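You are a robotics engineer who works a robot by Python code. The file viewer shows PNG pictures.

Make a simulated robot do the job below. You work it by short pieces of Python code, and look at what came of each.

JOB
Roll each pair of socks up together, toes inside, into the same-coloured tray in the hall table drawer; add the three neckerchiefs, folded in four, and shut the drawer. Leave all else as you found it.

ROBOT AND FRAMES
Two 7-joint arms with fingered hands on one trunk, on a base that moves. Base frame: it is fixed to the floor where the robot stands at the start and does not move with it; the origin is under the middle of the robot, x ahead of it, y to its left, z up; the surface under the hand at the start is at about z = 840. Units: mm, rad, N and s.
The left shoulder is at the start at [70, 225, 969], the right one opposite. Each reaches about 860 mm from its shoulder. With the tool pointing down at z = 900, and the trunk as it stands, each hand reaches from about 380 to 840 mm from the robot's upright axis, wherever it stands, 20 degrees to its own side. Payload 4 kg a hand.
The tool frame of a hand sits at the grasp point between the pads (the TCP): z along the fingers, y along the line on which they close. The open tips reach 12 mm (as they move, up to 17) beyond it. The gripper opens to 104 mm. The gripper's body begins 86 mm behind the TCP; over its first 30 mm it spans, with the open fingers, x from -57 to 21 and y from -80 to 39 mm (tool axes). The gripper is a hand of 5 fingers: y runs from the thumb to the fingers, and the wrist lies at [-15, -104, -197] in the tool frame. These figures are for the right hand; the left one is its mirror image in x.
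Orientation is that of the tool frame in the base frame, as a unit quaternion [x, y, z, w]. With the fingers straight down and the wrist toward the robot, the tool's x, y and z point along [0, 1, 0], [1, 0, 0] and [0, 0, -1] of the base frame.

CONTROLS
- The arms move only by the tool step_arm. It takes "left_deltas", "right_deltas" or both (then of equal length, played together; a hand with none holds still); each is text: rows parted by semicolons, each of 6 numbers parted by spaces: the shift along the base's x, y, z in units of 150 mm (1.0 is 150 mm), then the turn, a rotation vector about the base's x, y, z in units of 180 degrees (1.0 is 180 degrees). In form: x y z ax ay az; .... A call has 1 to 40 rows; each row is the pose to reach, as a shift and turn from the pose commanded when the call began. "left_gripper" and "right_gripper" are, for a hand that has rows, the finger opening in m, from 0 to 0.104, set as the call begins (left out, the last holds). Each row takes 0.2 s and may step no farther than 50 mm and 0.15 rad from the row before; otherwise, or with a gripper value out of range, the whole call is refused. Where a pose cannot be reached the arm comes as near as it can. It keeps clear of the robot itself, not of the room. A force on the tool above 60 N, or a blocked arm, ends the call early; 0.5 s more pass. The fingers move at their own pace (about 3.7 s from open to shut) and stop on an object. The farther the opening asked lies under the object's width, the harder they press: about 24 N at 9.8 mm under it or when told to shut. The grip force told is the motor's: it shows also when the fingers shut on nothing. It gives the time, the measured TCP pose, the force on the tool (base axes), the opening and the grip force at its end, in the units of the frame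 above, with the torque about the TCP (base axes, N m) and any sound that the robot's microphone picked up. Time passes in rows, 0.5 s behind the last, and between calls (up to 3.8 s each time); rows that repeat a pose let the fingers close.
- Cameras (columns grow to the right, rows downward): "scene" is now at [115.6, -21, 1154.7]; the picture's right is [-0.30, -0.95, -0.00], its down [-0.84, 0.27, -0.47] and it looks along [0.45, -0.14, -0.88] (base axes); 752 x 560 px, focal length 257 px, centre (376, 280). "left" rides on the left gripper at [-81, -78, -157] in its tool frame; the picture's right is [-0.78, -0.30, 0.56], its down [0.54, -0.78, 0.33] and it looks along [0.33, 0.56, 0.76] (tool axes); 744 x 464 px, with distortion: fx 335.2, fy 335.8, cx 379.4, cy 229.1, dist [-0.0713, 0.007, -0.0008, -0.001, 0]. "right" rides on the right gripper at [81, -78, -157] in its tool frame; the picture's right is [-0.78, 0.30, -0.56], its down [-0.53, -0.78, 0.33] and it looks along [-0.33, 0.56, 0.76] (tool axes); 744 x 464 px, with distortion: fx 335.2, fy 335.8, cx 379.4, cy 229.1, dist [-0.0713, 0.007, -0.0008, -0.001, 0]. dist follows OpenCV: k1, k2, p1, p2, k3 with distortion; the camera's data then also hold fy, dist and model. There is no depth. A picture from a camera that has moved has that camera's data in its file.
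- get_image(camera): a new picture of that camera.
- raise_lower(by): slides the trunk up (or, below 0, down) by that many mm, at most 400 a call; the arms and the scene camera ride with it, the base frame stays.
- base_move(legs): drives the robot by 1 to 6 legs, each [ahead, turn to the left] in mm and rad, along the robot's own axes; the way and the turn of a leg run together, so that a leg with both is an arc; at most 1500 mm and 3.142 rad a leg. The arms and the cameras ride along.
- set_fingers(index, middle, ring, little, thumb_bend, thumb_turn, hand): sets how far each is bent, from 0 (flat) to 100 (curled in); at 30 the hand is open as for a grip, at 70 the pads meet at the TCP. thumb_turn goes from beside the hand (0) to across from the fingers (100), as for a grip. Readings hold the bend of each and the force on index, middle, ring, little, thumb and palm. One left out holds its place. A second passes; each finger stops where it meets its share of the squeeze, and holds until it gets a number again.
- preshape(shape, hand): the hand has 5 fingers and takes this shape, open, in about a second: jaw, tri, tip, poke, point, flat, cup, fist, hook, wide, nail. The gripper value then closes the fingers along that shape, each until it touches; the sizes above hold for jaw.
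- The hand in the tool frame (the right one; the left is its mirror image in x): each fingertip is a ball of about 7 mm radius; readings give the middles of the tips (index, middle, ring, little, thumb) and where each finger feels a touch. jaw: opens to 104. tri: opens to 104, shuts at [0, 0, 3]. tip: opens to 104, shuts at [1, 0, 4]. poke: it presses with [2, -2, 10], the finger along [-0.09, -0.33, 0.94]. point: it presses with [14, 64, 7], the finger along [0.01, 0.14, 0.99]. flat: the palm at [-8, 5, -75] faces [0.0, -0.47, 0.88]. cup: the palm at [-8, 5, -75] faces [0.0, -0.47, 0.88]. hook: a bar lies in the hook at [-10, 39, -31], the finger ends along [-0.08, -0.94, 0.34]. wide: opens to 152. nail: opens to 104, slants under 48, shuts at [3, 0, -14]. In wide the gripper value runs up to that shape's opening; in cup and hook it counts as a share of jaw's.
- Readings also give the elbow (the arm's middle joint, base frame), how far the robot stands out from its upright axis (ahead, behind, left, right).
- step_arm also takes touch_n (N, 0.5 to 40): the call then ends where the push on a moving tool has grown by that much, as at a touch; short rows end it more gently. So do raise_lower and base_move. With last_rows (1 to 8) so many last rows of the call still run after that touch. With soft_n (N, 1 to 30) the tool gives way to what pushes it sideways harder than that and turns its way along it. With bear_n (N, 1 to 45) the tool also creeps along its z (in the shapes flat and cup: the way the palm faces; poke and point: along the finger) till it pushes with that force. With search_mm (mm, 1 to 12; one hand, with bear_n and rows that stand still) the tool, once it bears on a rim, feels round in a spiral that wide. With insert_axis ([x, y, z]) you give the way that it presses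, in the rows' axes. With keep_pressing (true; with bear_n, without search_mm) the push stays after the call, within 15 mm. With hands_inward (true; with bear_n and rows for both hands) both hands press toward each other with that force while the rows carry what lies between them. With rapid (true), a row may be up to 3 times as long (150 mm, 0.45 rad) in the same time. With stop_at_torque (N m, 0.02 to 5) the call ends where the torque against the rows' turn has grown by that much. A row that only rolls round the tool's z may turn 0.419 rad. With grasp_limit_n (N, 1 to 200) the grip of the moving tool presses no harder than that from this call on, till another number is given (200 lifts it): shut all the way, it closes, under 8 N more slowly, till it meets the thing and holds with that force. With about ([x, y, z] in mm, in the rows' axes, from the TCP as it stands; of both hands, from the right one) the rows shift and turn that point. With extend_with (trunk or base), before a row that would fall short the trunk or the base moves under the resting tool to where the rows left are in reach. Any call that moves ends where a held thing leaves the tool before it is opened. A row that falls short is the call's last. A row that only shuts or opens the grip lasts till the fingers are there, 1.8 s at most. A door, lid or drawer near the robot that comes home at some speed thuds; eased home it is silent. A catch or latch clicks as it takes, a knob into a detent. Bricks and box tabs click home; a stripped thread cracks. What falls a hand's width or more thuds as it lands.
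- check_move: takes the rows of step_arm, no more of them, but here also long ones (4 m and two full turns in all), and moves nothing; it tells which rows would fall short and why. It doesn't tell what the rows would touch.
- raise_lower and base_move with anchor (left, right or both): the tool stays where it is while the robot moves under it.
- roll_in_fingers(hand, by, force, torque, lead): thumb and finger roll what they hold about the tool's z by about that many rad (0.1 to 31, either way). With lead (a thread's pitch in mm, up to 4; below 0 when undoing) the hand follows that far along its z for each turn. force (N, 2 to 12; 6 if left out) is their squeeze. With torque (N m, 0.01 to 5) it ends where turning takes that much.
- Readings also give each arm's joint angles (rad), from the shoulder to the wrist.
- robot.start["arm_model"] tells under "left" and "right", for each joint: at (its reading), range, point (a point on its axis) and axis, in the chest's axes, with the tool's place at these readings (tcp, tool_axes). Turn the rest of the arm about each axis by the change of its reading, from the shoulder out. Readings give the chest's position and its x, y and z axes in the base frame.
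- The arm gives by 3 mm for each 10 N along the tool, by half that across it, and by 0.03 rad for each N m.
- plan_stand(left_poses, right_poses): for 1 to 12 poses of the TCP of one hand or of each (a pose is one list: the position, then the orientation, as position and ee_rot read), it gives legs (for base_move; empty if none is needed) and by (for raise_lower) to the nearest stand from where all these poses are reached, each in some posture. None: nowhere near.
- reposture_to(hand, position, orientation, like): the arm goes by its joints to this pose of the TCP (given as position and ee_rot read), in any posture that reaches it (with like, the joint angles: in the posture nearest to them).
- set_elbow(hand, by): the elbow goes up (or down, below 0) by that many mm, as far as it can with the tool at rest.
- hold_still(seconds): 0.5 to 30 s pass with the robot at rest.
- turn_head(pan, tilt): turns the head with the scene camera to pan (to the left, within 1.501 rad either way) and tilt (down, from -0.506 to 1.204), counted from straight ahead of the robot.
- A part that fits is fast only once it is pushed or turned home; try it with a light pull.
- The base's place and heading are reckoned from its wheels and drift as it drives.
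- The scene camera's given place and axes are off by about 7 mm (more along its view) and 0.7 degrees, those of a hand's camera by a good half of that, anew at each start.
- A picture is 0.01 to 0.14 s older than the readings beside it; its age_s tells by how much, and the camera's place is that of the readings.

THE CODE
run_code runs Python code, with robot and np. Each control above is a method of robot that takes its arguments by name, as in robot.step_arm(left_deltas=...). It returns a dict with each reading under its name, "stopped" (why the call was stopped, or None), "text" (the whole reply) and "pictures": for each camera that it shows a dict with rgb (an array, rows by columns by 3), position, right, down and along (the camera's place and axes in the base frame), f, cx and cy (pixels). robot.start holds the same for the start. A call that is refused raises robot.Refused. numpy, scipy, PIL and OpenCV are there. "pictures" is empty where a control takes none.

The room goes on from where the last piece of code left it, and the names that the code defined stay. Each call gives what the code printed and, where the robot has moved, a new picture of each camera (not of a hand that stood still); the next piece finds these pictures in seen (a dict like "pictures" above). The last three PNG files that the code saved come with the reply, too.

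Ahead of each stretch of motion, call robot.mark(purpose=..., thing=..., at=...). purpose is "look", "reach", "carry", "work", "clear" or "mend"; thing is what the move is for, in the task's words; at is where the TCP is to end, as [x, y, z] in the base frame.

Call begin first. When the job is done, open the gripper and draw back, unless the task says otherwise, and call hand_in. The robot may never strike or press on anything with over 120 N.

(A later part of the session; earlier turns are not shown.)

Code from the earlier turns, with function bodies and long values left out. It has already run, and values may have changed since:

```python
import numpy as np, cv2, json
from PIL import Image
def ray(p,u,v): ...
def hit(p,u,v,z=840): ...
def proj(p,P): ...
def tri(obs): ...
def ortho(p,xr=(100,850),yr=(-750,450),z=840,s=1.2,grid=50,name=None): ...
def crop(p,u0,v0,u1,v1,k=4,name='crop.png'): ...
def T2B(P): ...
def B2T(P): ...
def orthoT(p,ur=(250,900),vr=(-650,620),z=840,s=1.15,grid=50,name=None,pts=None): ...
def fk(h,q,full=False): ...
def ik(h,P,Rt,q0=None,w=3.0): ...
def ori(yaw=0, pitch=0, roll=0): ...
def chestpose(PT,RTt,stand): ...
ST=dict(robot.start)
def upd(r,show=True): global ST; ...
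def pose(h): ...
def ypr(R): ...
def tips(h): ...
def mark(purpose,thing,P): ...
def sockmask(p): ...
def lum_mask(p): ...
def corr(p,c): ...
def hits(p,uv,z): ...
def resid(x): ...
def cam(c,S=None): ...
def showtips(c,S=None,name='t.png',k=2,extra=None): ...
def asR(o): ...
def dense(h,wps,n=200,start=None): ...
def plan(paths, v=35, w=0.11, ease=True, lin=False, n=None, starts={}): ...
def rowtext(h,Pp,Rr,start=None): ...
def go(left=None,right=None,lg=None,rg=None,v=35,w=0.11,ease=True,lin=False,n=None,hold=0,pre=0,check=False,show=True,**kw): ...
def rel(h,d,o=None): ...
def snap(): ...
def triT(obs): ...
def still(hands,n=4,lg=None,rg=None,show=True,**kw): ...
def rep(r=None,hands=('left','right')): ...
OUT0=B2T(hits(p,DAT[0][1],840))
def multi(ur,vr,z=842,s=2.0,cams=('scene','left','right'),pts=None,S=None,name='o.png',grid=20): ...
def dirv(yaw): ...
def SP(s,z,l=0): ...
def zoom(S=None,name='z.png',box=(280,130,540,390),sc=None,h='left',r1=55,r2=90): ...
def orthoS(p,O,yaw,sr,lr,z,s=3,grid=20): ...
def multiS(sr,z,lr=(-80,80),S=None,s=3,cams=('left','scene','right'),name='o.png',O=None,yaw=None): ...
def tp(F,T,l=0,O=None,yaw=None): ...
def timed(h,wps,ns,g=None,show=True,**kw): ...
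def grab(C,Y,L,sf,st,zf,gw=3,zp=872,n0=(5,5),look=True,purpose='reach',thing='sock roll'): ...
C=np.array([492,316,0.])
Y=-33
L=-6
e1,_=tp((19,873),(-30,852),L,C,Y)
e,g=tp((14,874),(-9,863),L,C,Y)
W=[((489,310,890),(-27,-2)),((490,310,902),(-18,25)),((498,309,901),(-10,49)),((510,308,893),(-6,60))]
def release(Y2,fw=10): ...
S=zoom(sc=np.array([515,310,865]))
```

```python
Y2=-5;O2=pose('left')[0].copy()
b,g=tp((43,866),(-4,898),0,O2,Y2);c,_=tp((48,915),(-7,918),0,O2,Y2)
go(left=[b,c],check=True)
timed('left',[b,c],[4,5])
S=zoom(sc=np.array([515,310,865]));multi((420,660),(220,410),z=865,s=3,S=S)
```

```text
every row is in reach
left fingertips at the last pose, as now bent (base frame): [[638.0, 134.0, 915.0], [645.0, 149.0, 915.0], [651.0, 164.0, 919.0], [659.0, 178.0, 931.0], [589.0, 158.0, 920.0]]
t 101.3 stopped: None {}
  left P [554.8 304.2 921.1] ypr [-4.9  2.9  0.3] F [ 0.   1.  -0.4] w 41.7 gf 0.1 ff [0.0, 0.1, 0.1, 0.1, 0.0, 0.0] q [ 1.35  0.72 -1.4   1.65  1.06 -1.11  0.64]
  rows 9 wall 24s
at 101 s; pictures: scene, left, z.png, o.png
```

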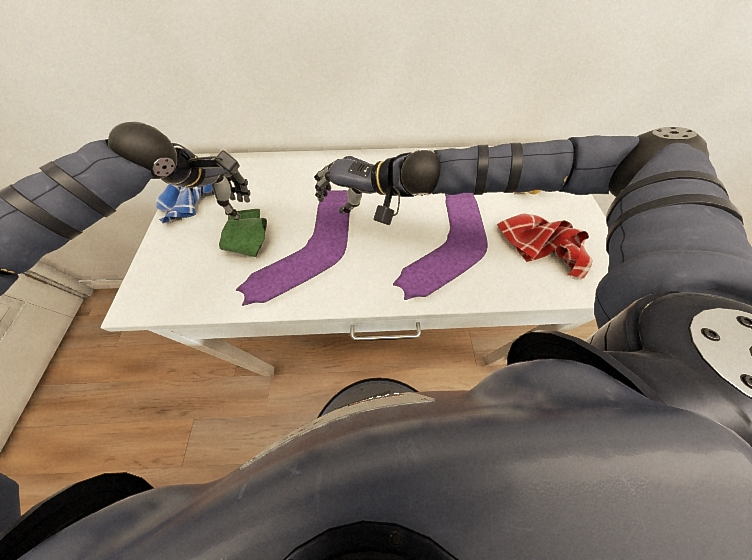

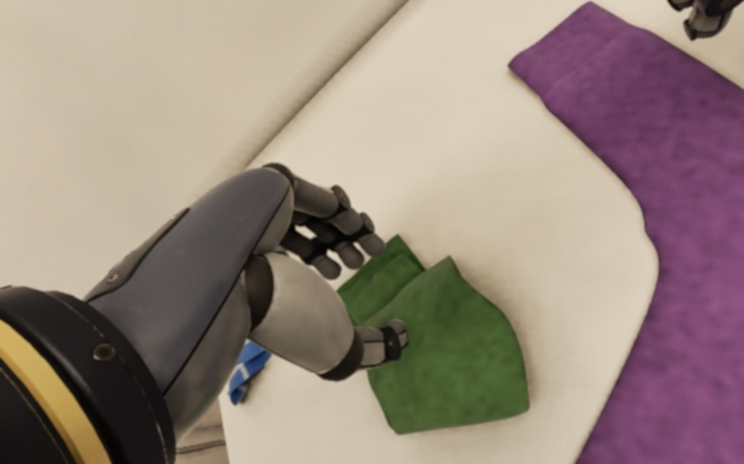

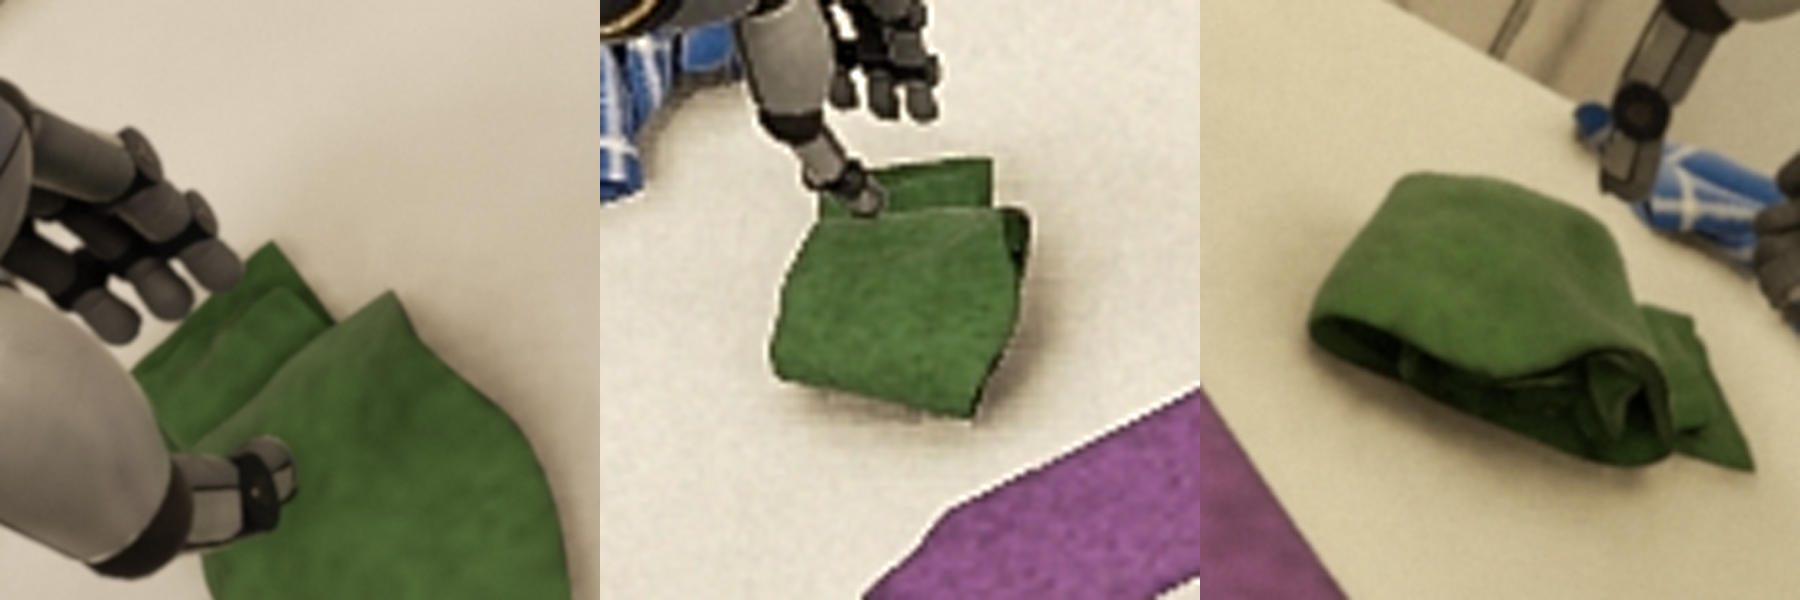

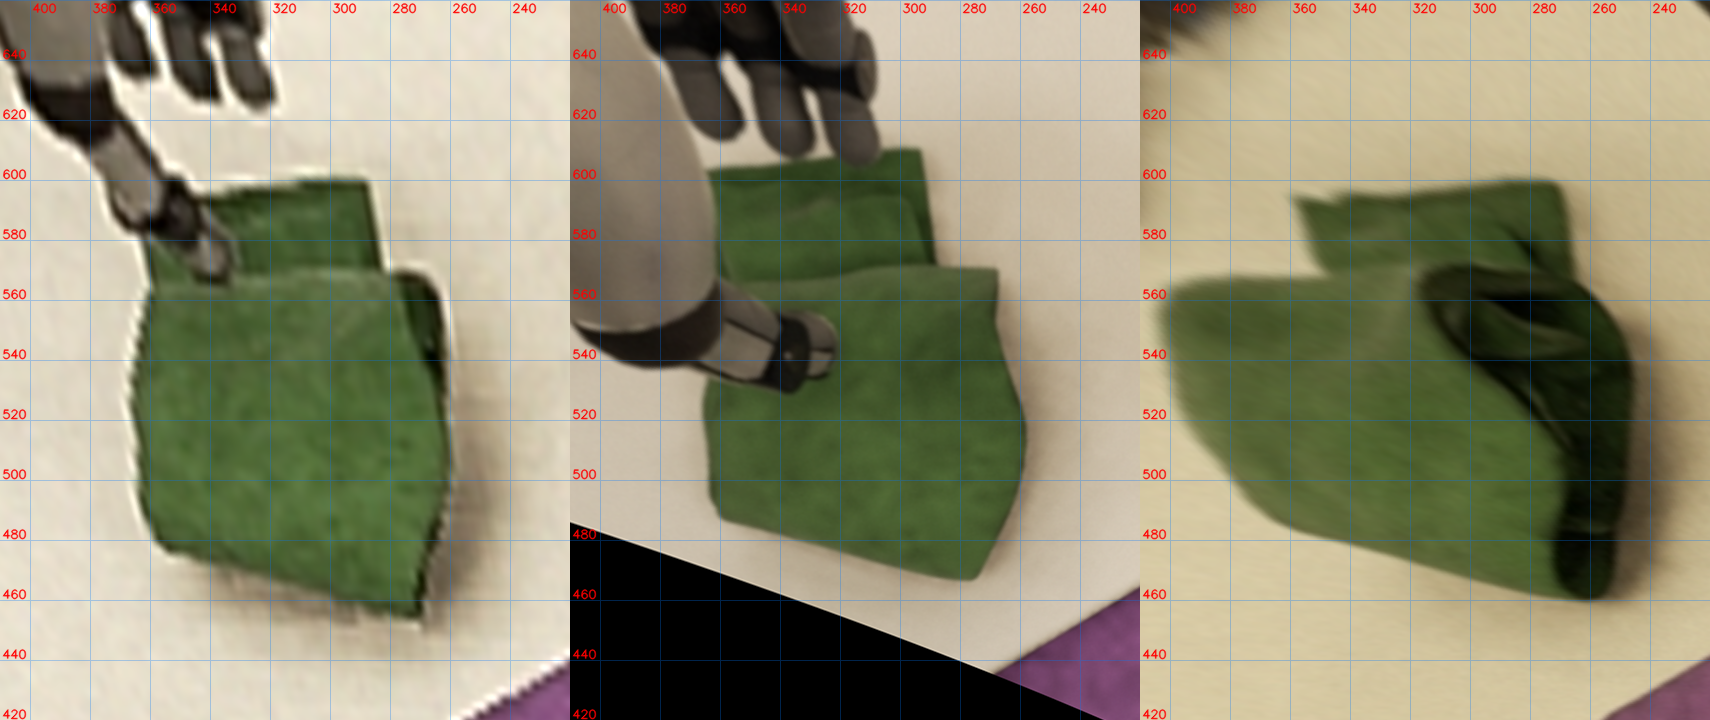

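```python
C=np.array([519,315,0.]);Y=-8;L=-6
g=grab(C,Y,L,24,-62,888,n0=(6,5),thing='green sock roll')
mark('work','roll the green socks',(495,350,893))
e1,_=tp((22,875),(-32,852),L,C,Y);e,g=tp((15,875),(-9,863),L,C,Y);print(e,g)
timed('left',[e1,e],[7,7],g=4)
S=zoom(sc=C+[0,0,860],name='z2.png')
W=[((508,316,892),(-12,-2)),((492,330,906),(-18,25)),((484,342,905),(-22,49)),((490,346,896),(-23,62))]
go(left=W,v=12,w=0.11,check=True)
```

```text
t 104.0 stopped: None {}
  left P [498.3 311.9 871.5] ypr [ -8.  -22.5  -0.3] F [-1.5 -0.1  0.1] w 76.0 gf 0.0 ff [0.1, 0.0, 0.0, 0.0, 0.0, 0.0] q [ 0.92  1.02 -1.31  2.02  0.3  -0.67  1.04]
  rows 11 wall 7s
(array([519.5857509 , 308.85871264, 872.13049517]), (-8, np.float64(-26.56505117707799))) 11.832815729997478
t 107.4 stopped: None {}
  left P [519.9 308.5 873.4] ypr [ -8.2 -26.6   0.2] F [-1.4  1.   1. ] w 11.7 gf 21.6 ff [0.0, 0.0, 0.1, 0.0, 0.0, 0.1] q [ 0.88  0.97 -1.26  1.96  0.2  -0.63  1.08]
  rows 14 wall 48s
every row is in reach
left fingertips at the last pose, as now bent (base frame): [[559.0, 200.0, 886.0], [570.0, 215.0, 887.0], [581.0, 228.0, 892.0], [613.0, 222.0, 865.0], [555.0, 210.0, 908.0]]
at 108 s; pictures: scene, left, z1.png, z2.png
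```

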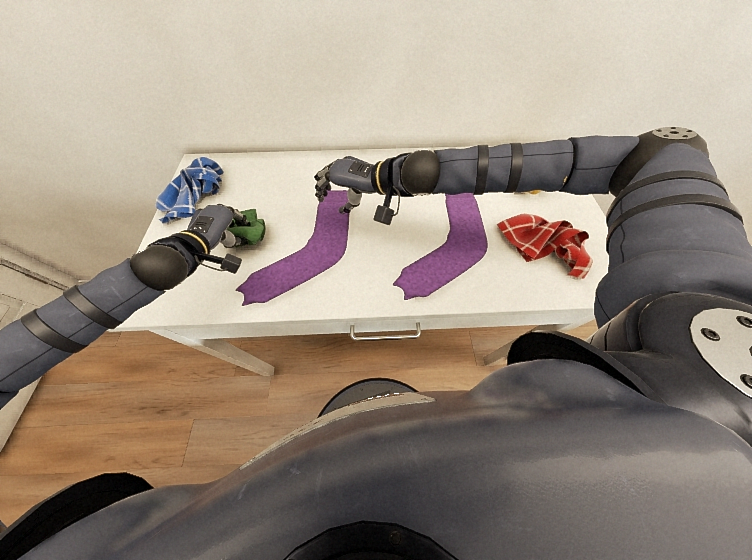

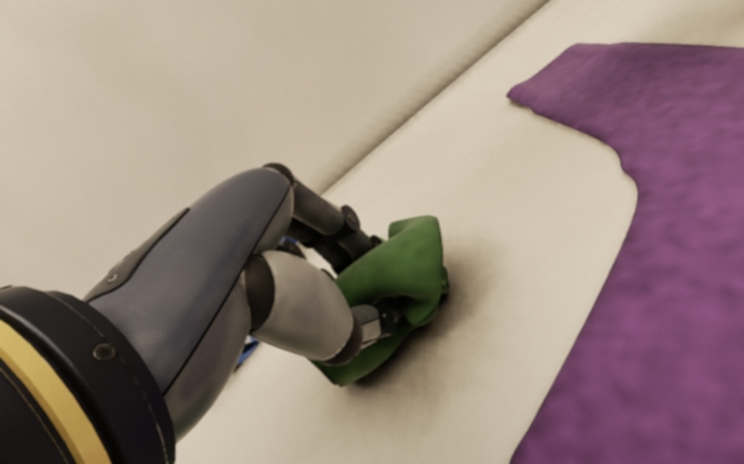

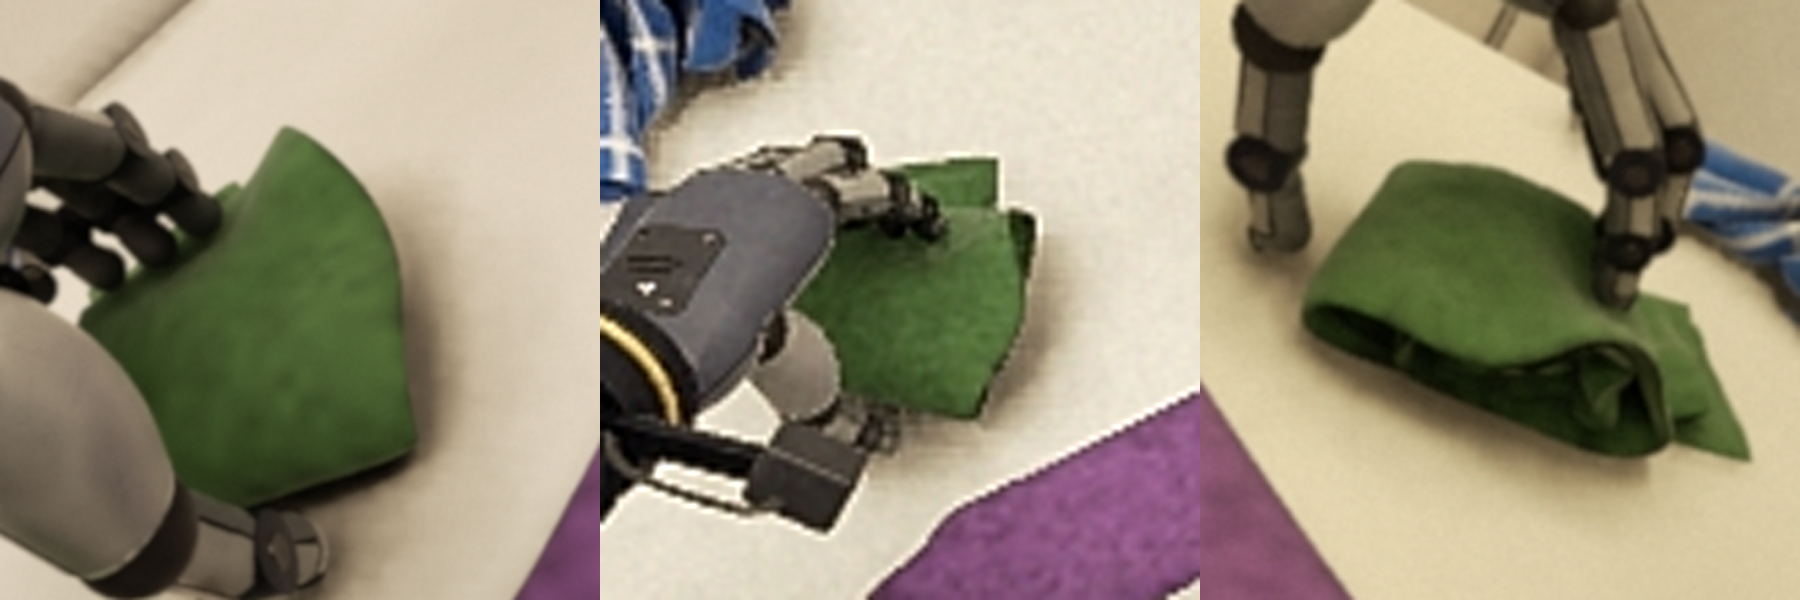

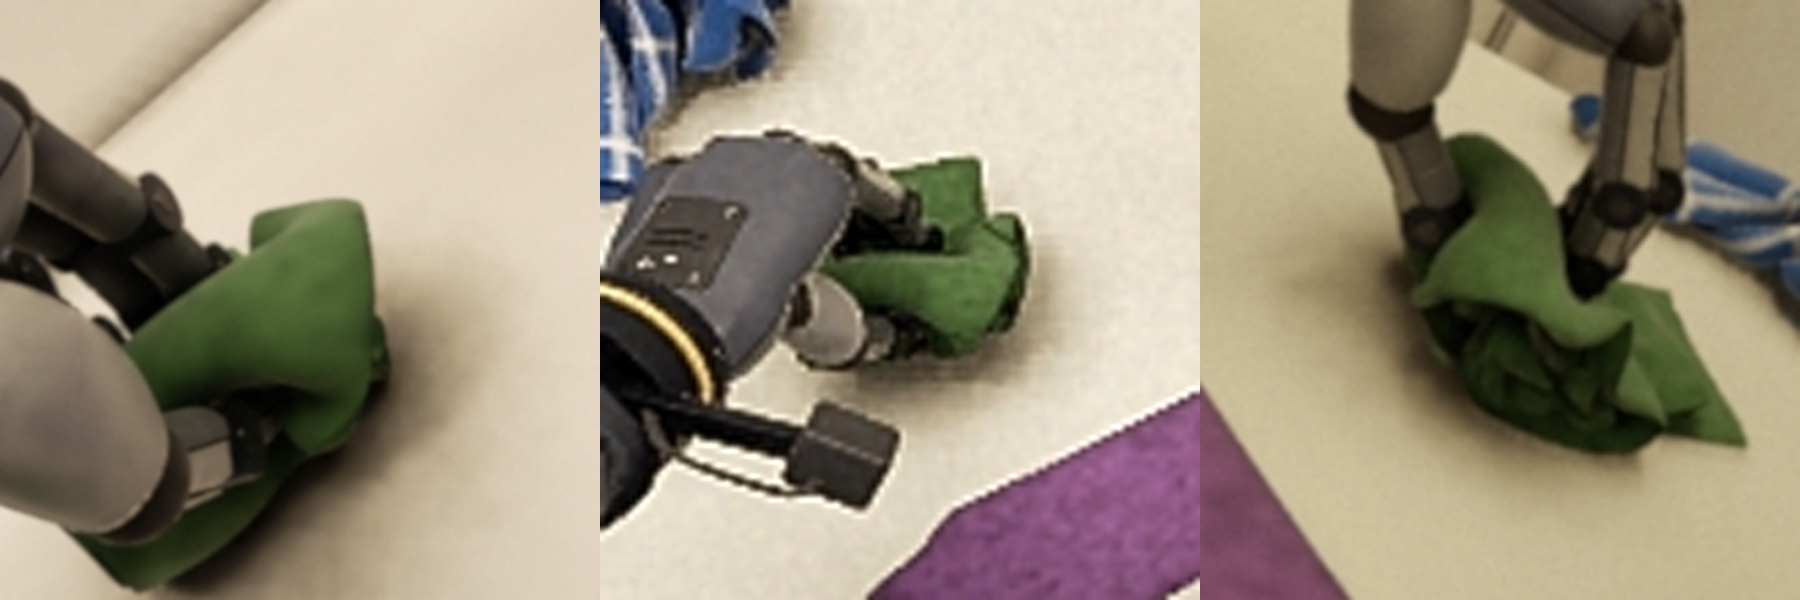

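```python
go(left=W,v=12,w=0.11)
S=zoom(name='z1.png',r2=110)
if ST['stopped'] is None:
    go(left=[((498,343,888),(-23,60))],v=8,ease=False)
    release(-23,2)
    S=zoom(sc=np.array([490,345,865]));multi((400,620),(250,450),z=865,s=3,S=S)
```

```text
t 112.8 stopped: None {}
  left P [490.3 345.3 895.2] ypr [-23.  62.   0.] F [ 3.6 -0.5  1.4] w 5.1 gf 3.2 ff [0.0, 0.1, 0.1, 0.1, 0.1, 0.0] q [ 1.46  0.21 -1.67  0.72  1.52 -1.84 -0.15]
  rows 16 wall 89s
t 113.8 stopped: None {}
  left P [497.9 344.  888.2] ypr [-23.1  60.    0.1] F [ 3.5 -1.6  1.5] w 3.5 gf 0.7 ff [0.0, 0.1, 0.1, 0.0, 0.0, 0.0] q [ 1.45  0.2  -1.66  0.7   1.52 -1.8  -0.17]
  rows 2 wall 16s
t 116.7 stopped: None {}
  left P [523.4 332.4 917.9] ypr [-23.    3.   -0.3] F [-0.9  0.1  0.1] w 41.3 gf 0.0 ff [0.0, 0.1, 0.0, 0.0, 0.0, 0.1] q [ 1.39  0.86 -1.46  1.66  1.36 -0.96  0.16]
  rows 12 wall 31s
at 117 s; pictures: scene, left, z1.png, z.png, o.png
```

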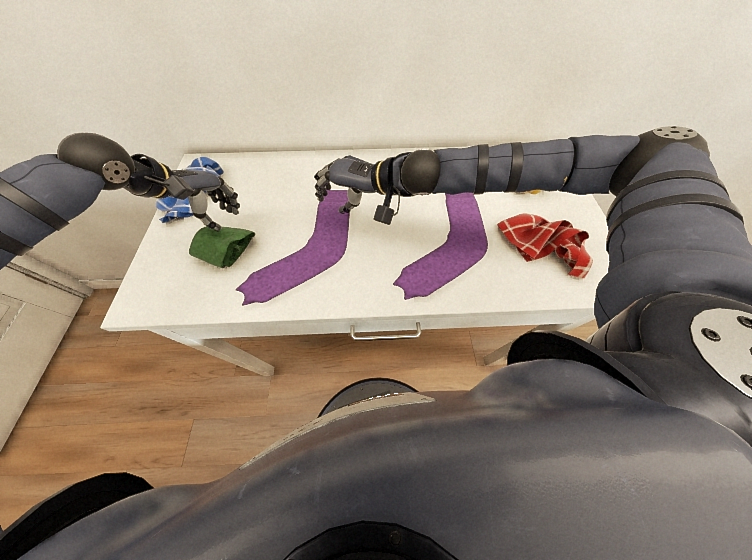

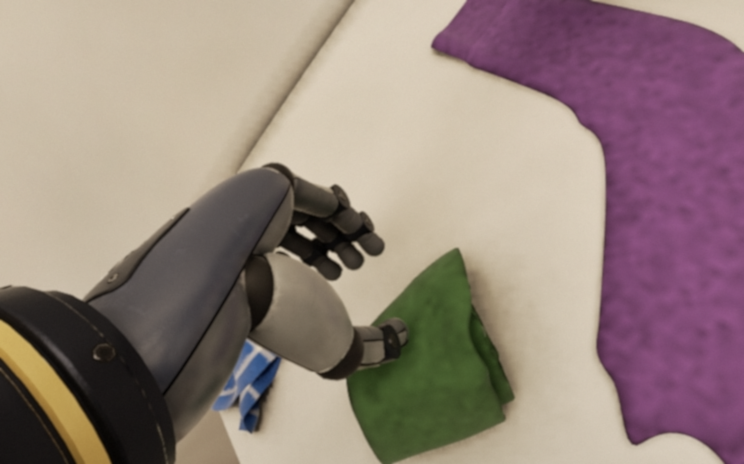

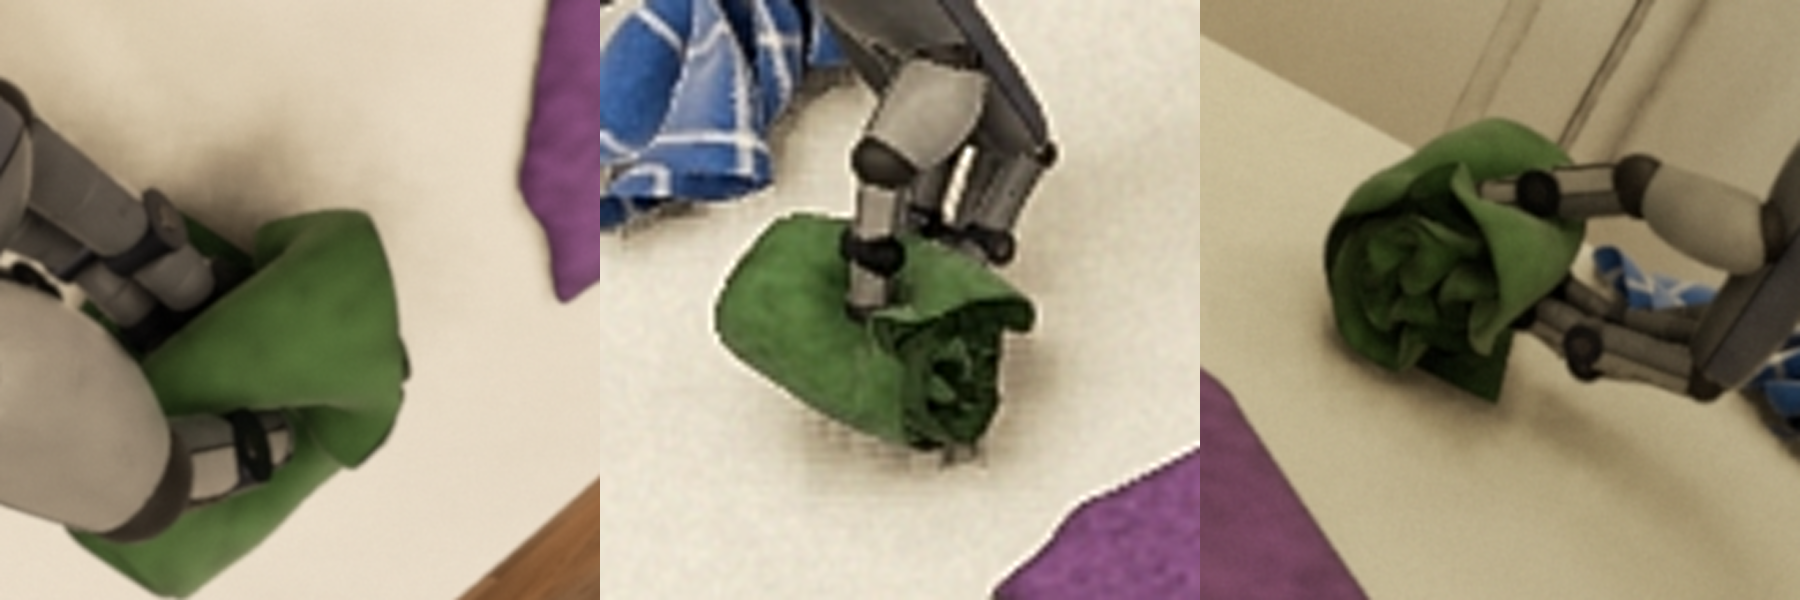

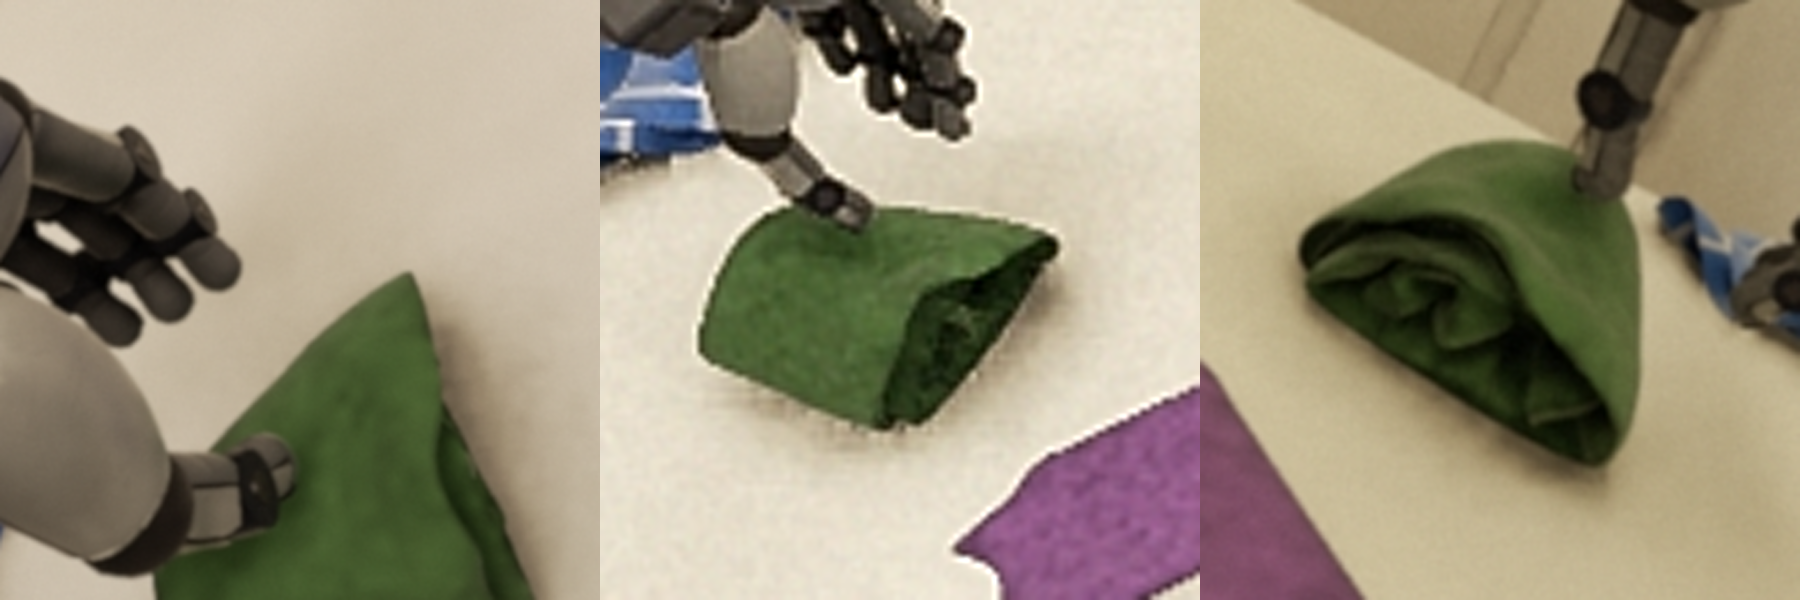

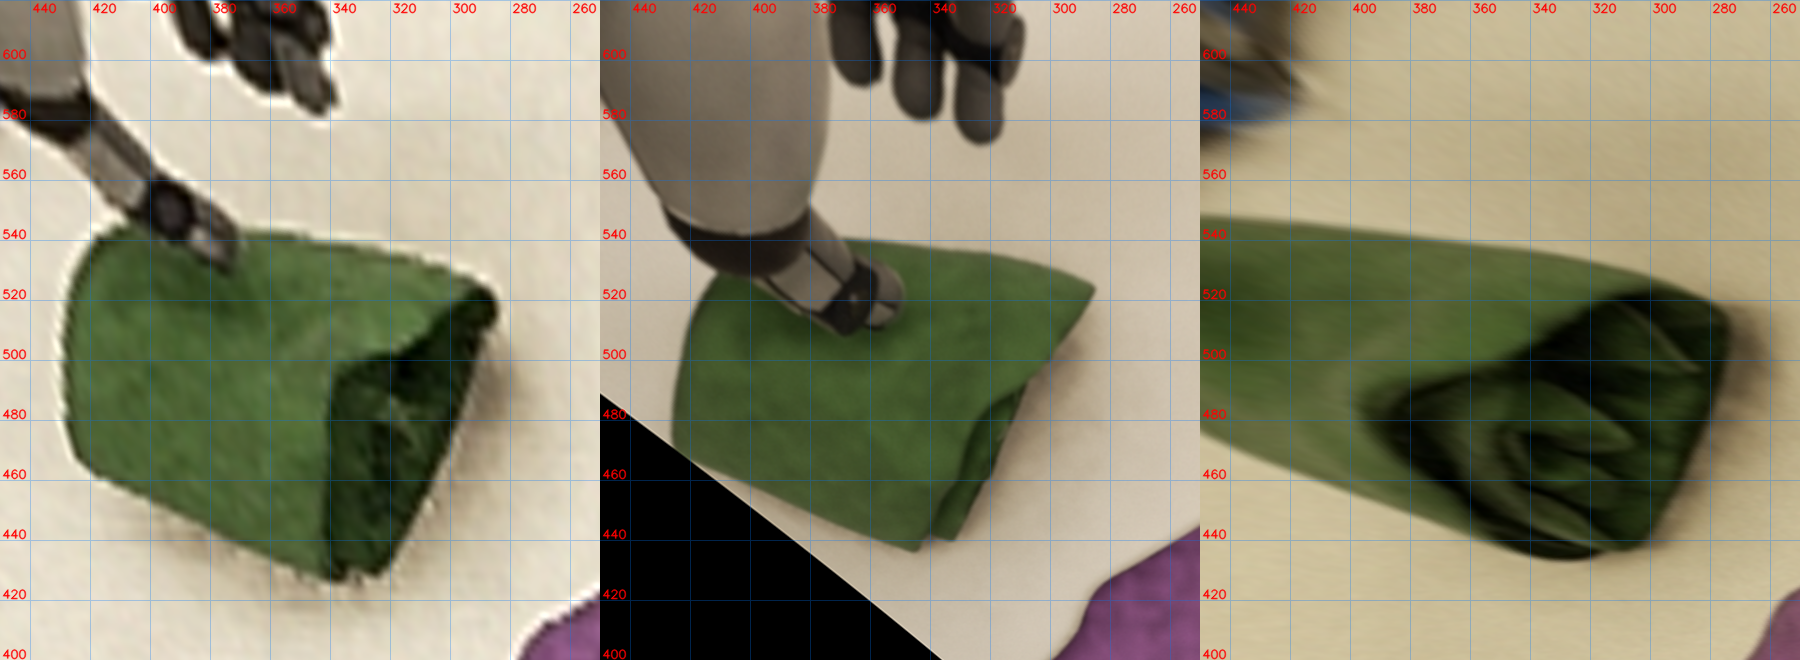

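```python
NP2=np.array([372,-58,0.]);YP=-57
tl=NP2+dirv(YP)*11+dirv(YP+90)*(-2)
mark('reach','purple sock (toe and cuff)',tl+[0,0,860])
go(left=[((470,230,945),(-35,0)),(tl+[5,20,915],(YP+2,0)),(tl+[0,0,872],(YP,0))],
   right=[((590,-40,950),(40,-15)),((675,-225,915),(3,0)),((683,-241,872),(0,0))],lg=28,rg=26,v=38)
S=snap()
a=orthoT(cam('left',S),(300,470),(-160,20),z=841,s=3.6,grid=20,pts=tips('left'))
b=orthoT(cam('right',S),(590,760),(-330,-150),z=841,s=3.6,grid=20,pts=tips('right'))
Image.fromarray(np.hstack([a,b])).save('o.png')
```

```text
t 120.1 stopped: None {}
  left P [376.6 -68.6 871.5] ypr [-56.9   0.2  -0.1] F [0.4 0.  1.3] w 28.5 gf 0.2 ff [0.0, 0.1, 0.1, 0.1, 0.0, 0.0] q [ 1.27  0.12 -1.63  1.93  0.89 -1.05  0.65]
  right P [ 683.3 -241.2  871.7] ypr [-0.1  0.   0.3] F [-2.3  1.  -1.2] w 26.5 gf 0.0 ff [0.0, 0.0, 0.0, 0.0, 0.1, 0.0] q [ 1.48  1.16 -1.76  1.63  0.96 -0.88  1.02]
  rows 15 wall 3s
at 120 s; pictures: scene, right, left, o.png
```

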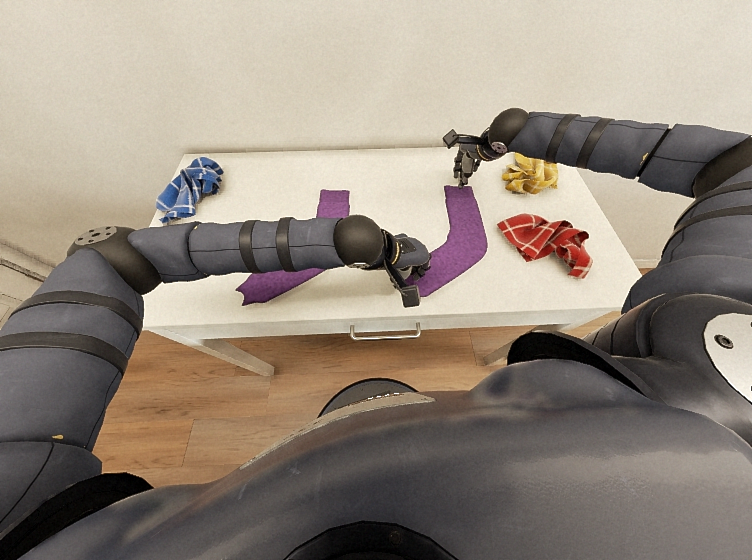

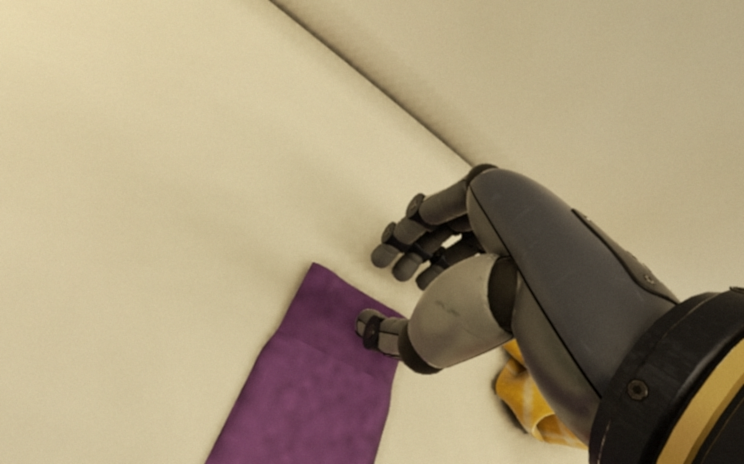

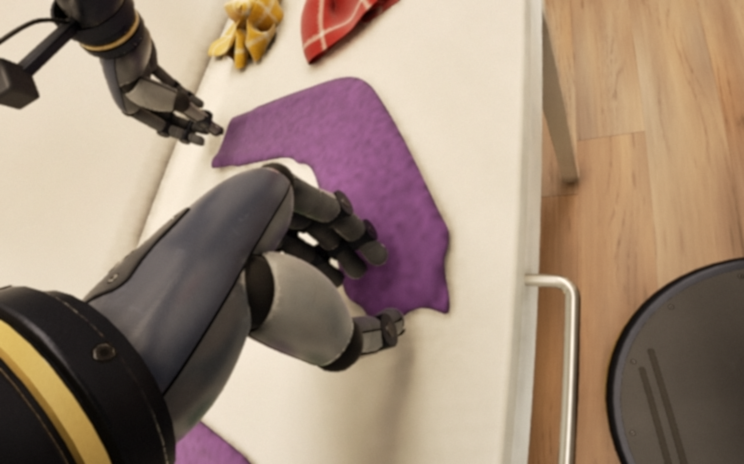

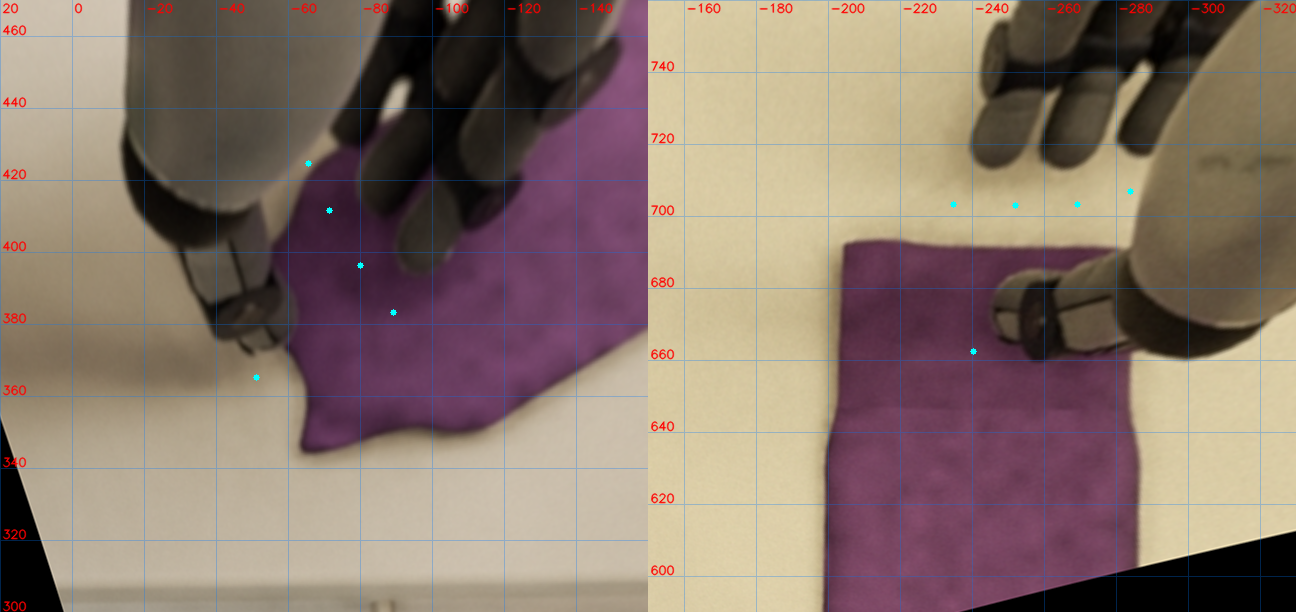

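```python
go(left=[(tl+[0,0,855],None)],right=[((682,-241,855),None)],v=9,ease=False)
mark('work','purple sock (pinch toe and cuff)',tl+dirv(YP)*15+[0,0,853])
go(left=[(tl+dirv(YP)*2+[0,0,851.5],None),(tl+dirv(YP)*15+[0,0,851],None)],right=[((680,-241,851.5),None),((668,-241,851),None)],lg=0,rg=0,n=6,ease=False,lin=True,bear_n=5)
S=zoom(name='z1.png');S=zoom(S,h='right')
```

```text
t 121.0 stopped: None {}
  left P [375.9 -67.2 854.4] ypr [-56.9   0.2  -0.1] F [-0.5  1.7  2. ] w 28.5 gf 0.0 ff [0.0, 0.1, 0.0, 0.0, 0.1, 0.0] q [ 1.24  0.13 -1.66  1.92  0.85 -1.03  0.65]
  right P [ 681.6 -241.2  855.1] ypr [-0.1  0.   0.3] F [-1.8 -1.6  0.7] w 26.5 gf 0.1 ff [0.0, 0.0, 0.0, 0.0, 0.0, 0.0] q [ 1.44  1.16 -1.76  1.62  0.93 -0.85  1.04]
  rows 2 wall 2s
t 122.7 stopped: None {}
  left P [384.1 -81.3 853.4] ypr [-56.9   0.1  -0.1] F [-0.8  0.7  7. ] w 0.0 gf 8.1 ff [0.1, 0.0, 0.0, 0.0, 0.0, 0.1] q [ 1.24  0.08 -1.65  1.86  0.86 -1.02  0.64]
  right P [ 668.6 -240.   853.6] ypr [-0.1 -0.1  0.3] F [-1.   0.2  3.5] w 0.0 gf 23.8 ff [0.1, 0.0, 0.0, 0.0, 0.1, 0.0] q [ 1.43  1.18 -1.76  1.68  0.89 -0.86  1.08]
  rows 6 wall 11s
at 123 s; pictures: scene, right, left, z1.png, z.png
```

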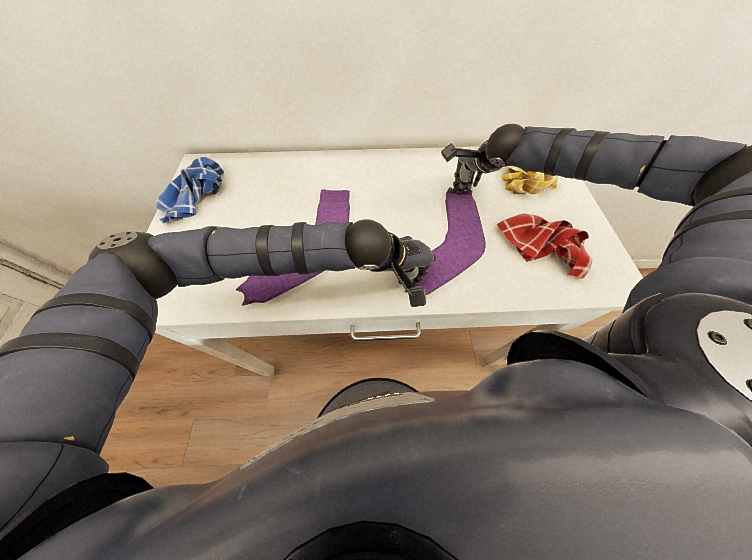

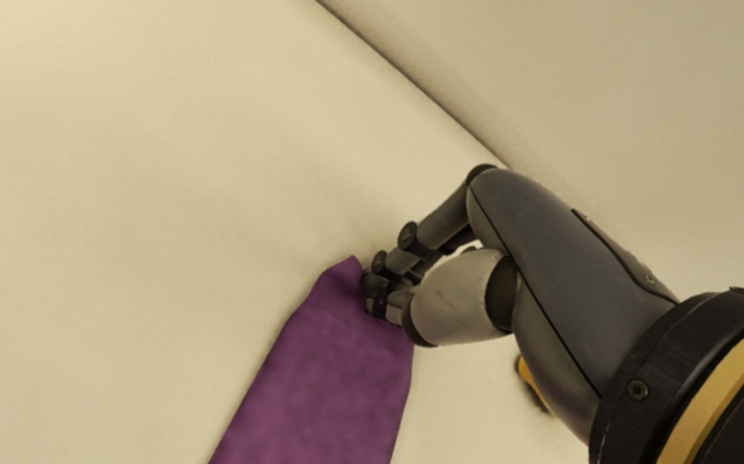

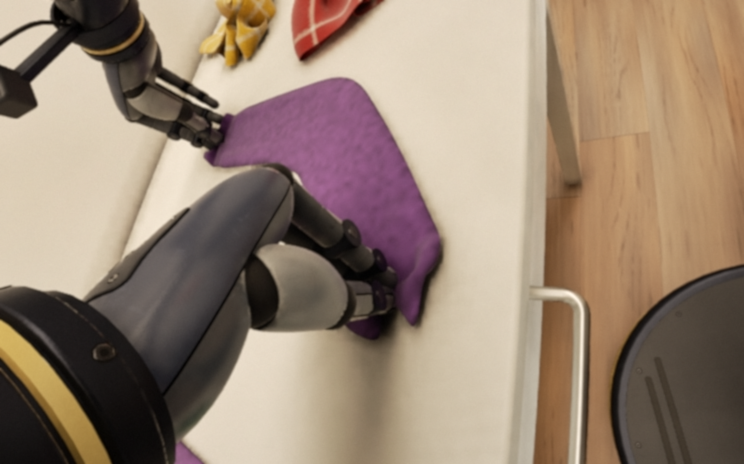

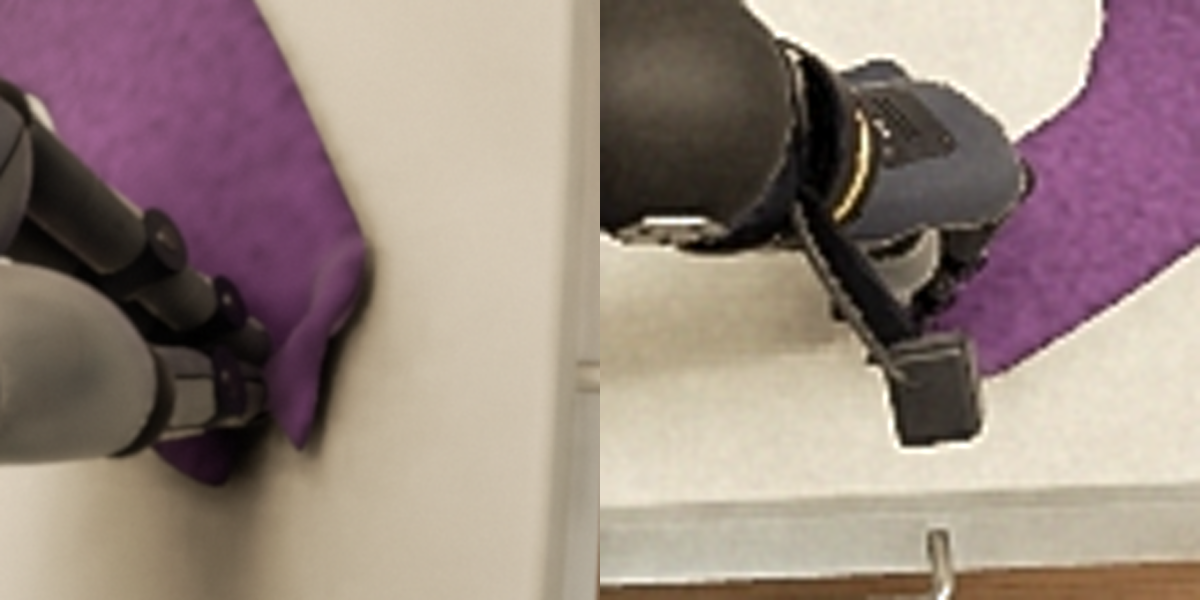

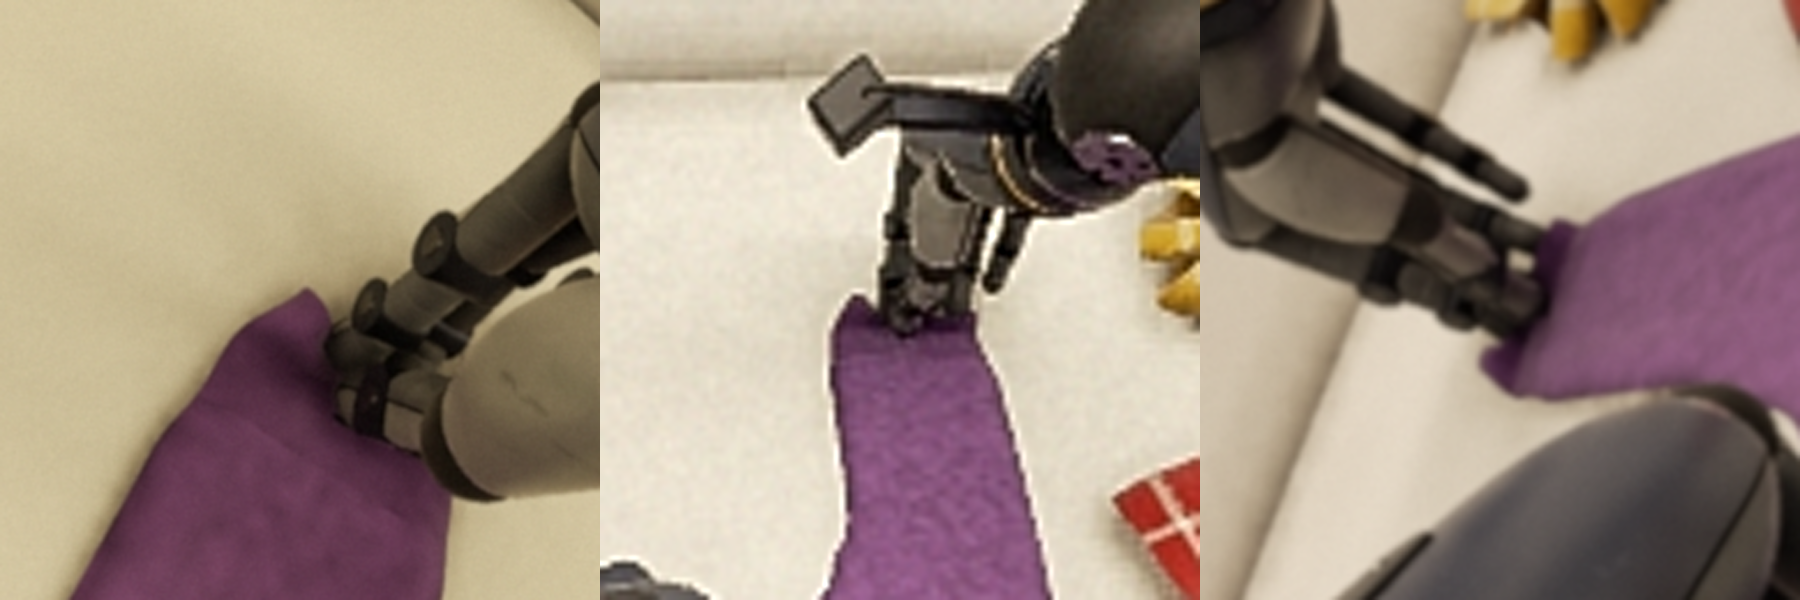

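```python
TL=np.array([384,267,864.]);TR=np.array([659,106,864.]);nrm=np.array([-0.5,-0.865,0])
mark('carry','purple sock onto its mate',TL)
go(left=[((385,-78,895),None),((368,30,985),None),(TL+85*nrm+[0,0,115],None),(TL+50*nrm+[0,0,60],None)],
   right=[((664,-238,895),None),((643,-131,985),(2,-3)),(TR+85*nrm+[0,0,115],(4,-6)),(TR+50*nrm+[0,0,60],(4,-8))],v=30,pre=1)
multi((320,730),(-30,330),s=1.7,pts=OUT0,grid=50)
```

```text
t 126.8 stopped: None {}
  left P [359.5 224.5 920.8] ypr [-56.9   0.2  -0.1] F [-0.4  0.3  1.2] w 0.0 gf 3.2 ff [0.1, 0.0, 0.1, 0.1, 0.0, 0.0] q [ 1.27  1.05 -1.41  2.22  1.48 -0.95 -0.13]
  right P [633.8  61.7 919.9] ypr [ 4.1 -7.6 -0.5] F [-1.7  0.7 -1.1] w 0.0 gf 23.8 ff [0.0, 0.1, 0.0, 0.0, 0.0, 0.0] q [ 1.52  0.52 -1.72  1.7   0.72 -1.33  1.55]
  rows 16 wall 22s
at 127 s; pictures: scene, right, left, o.png
```

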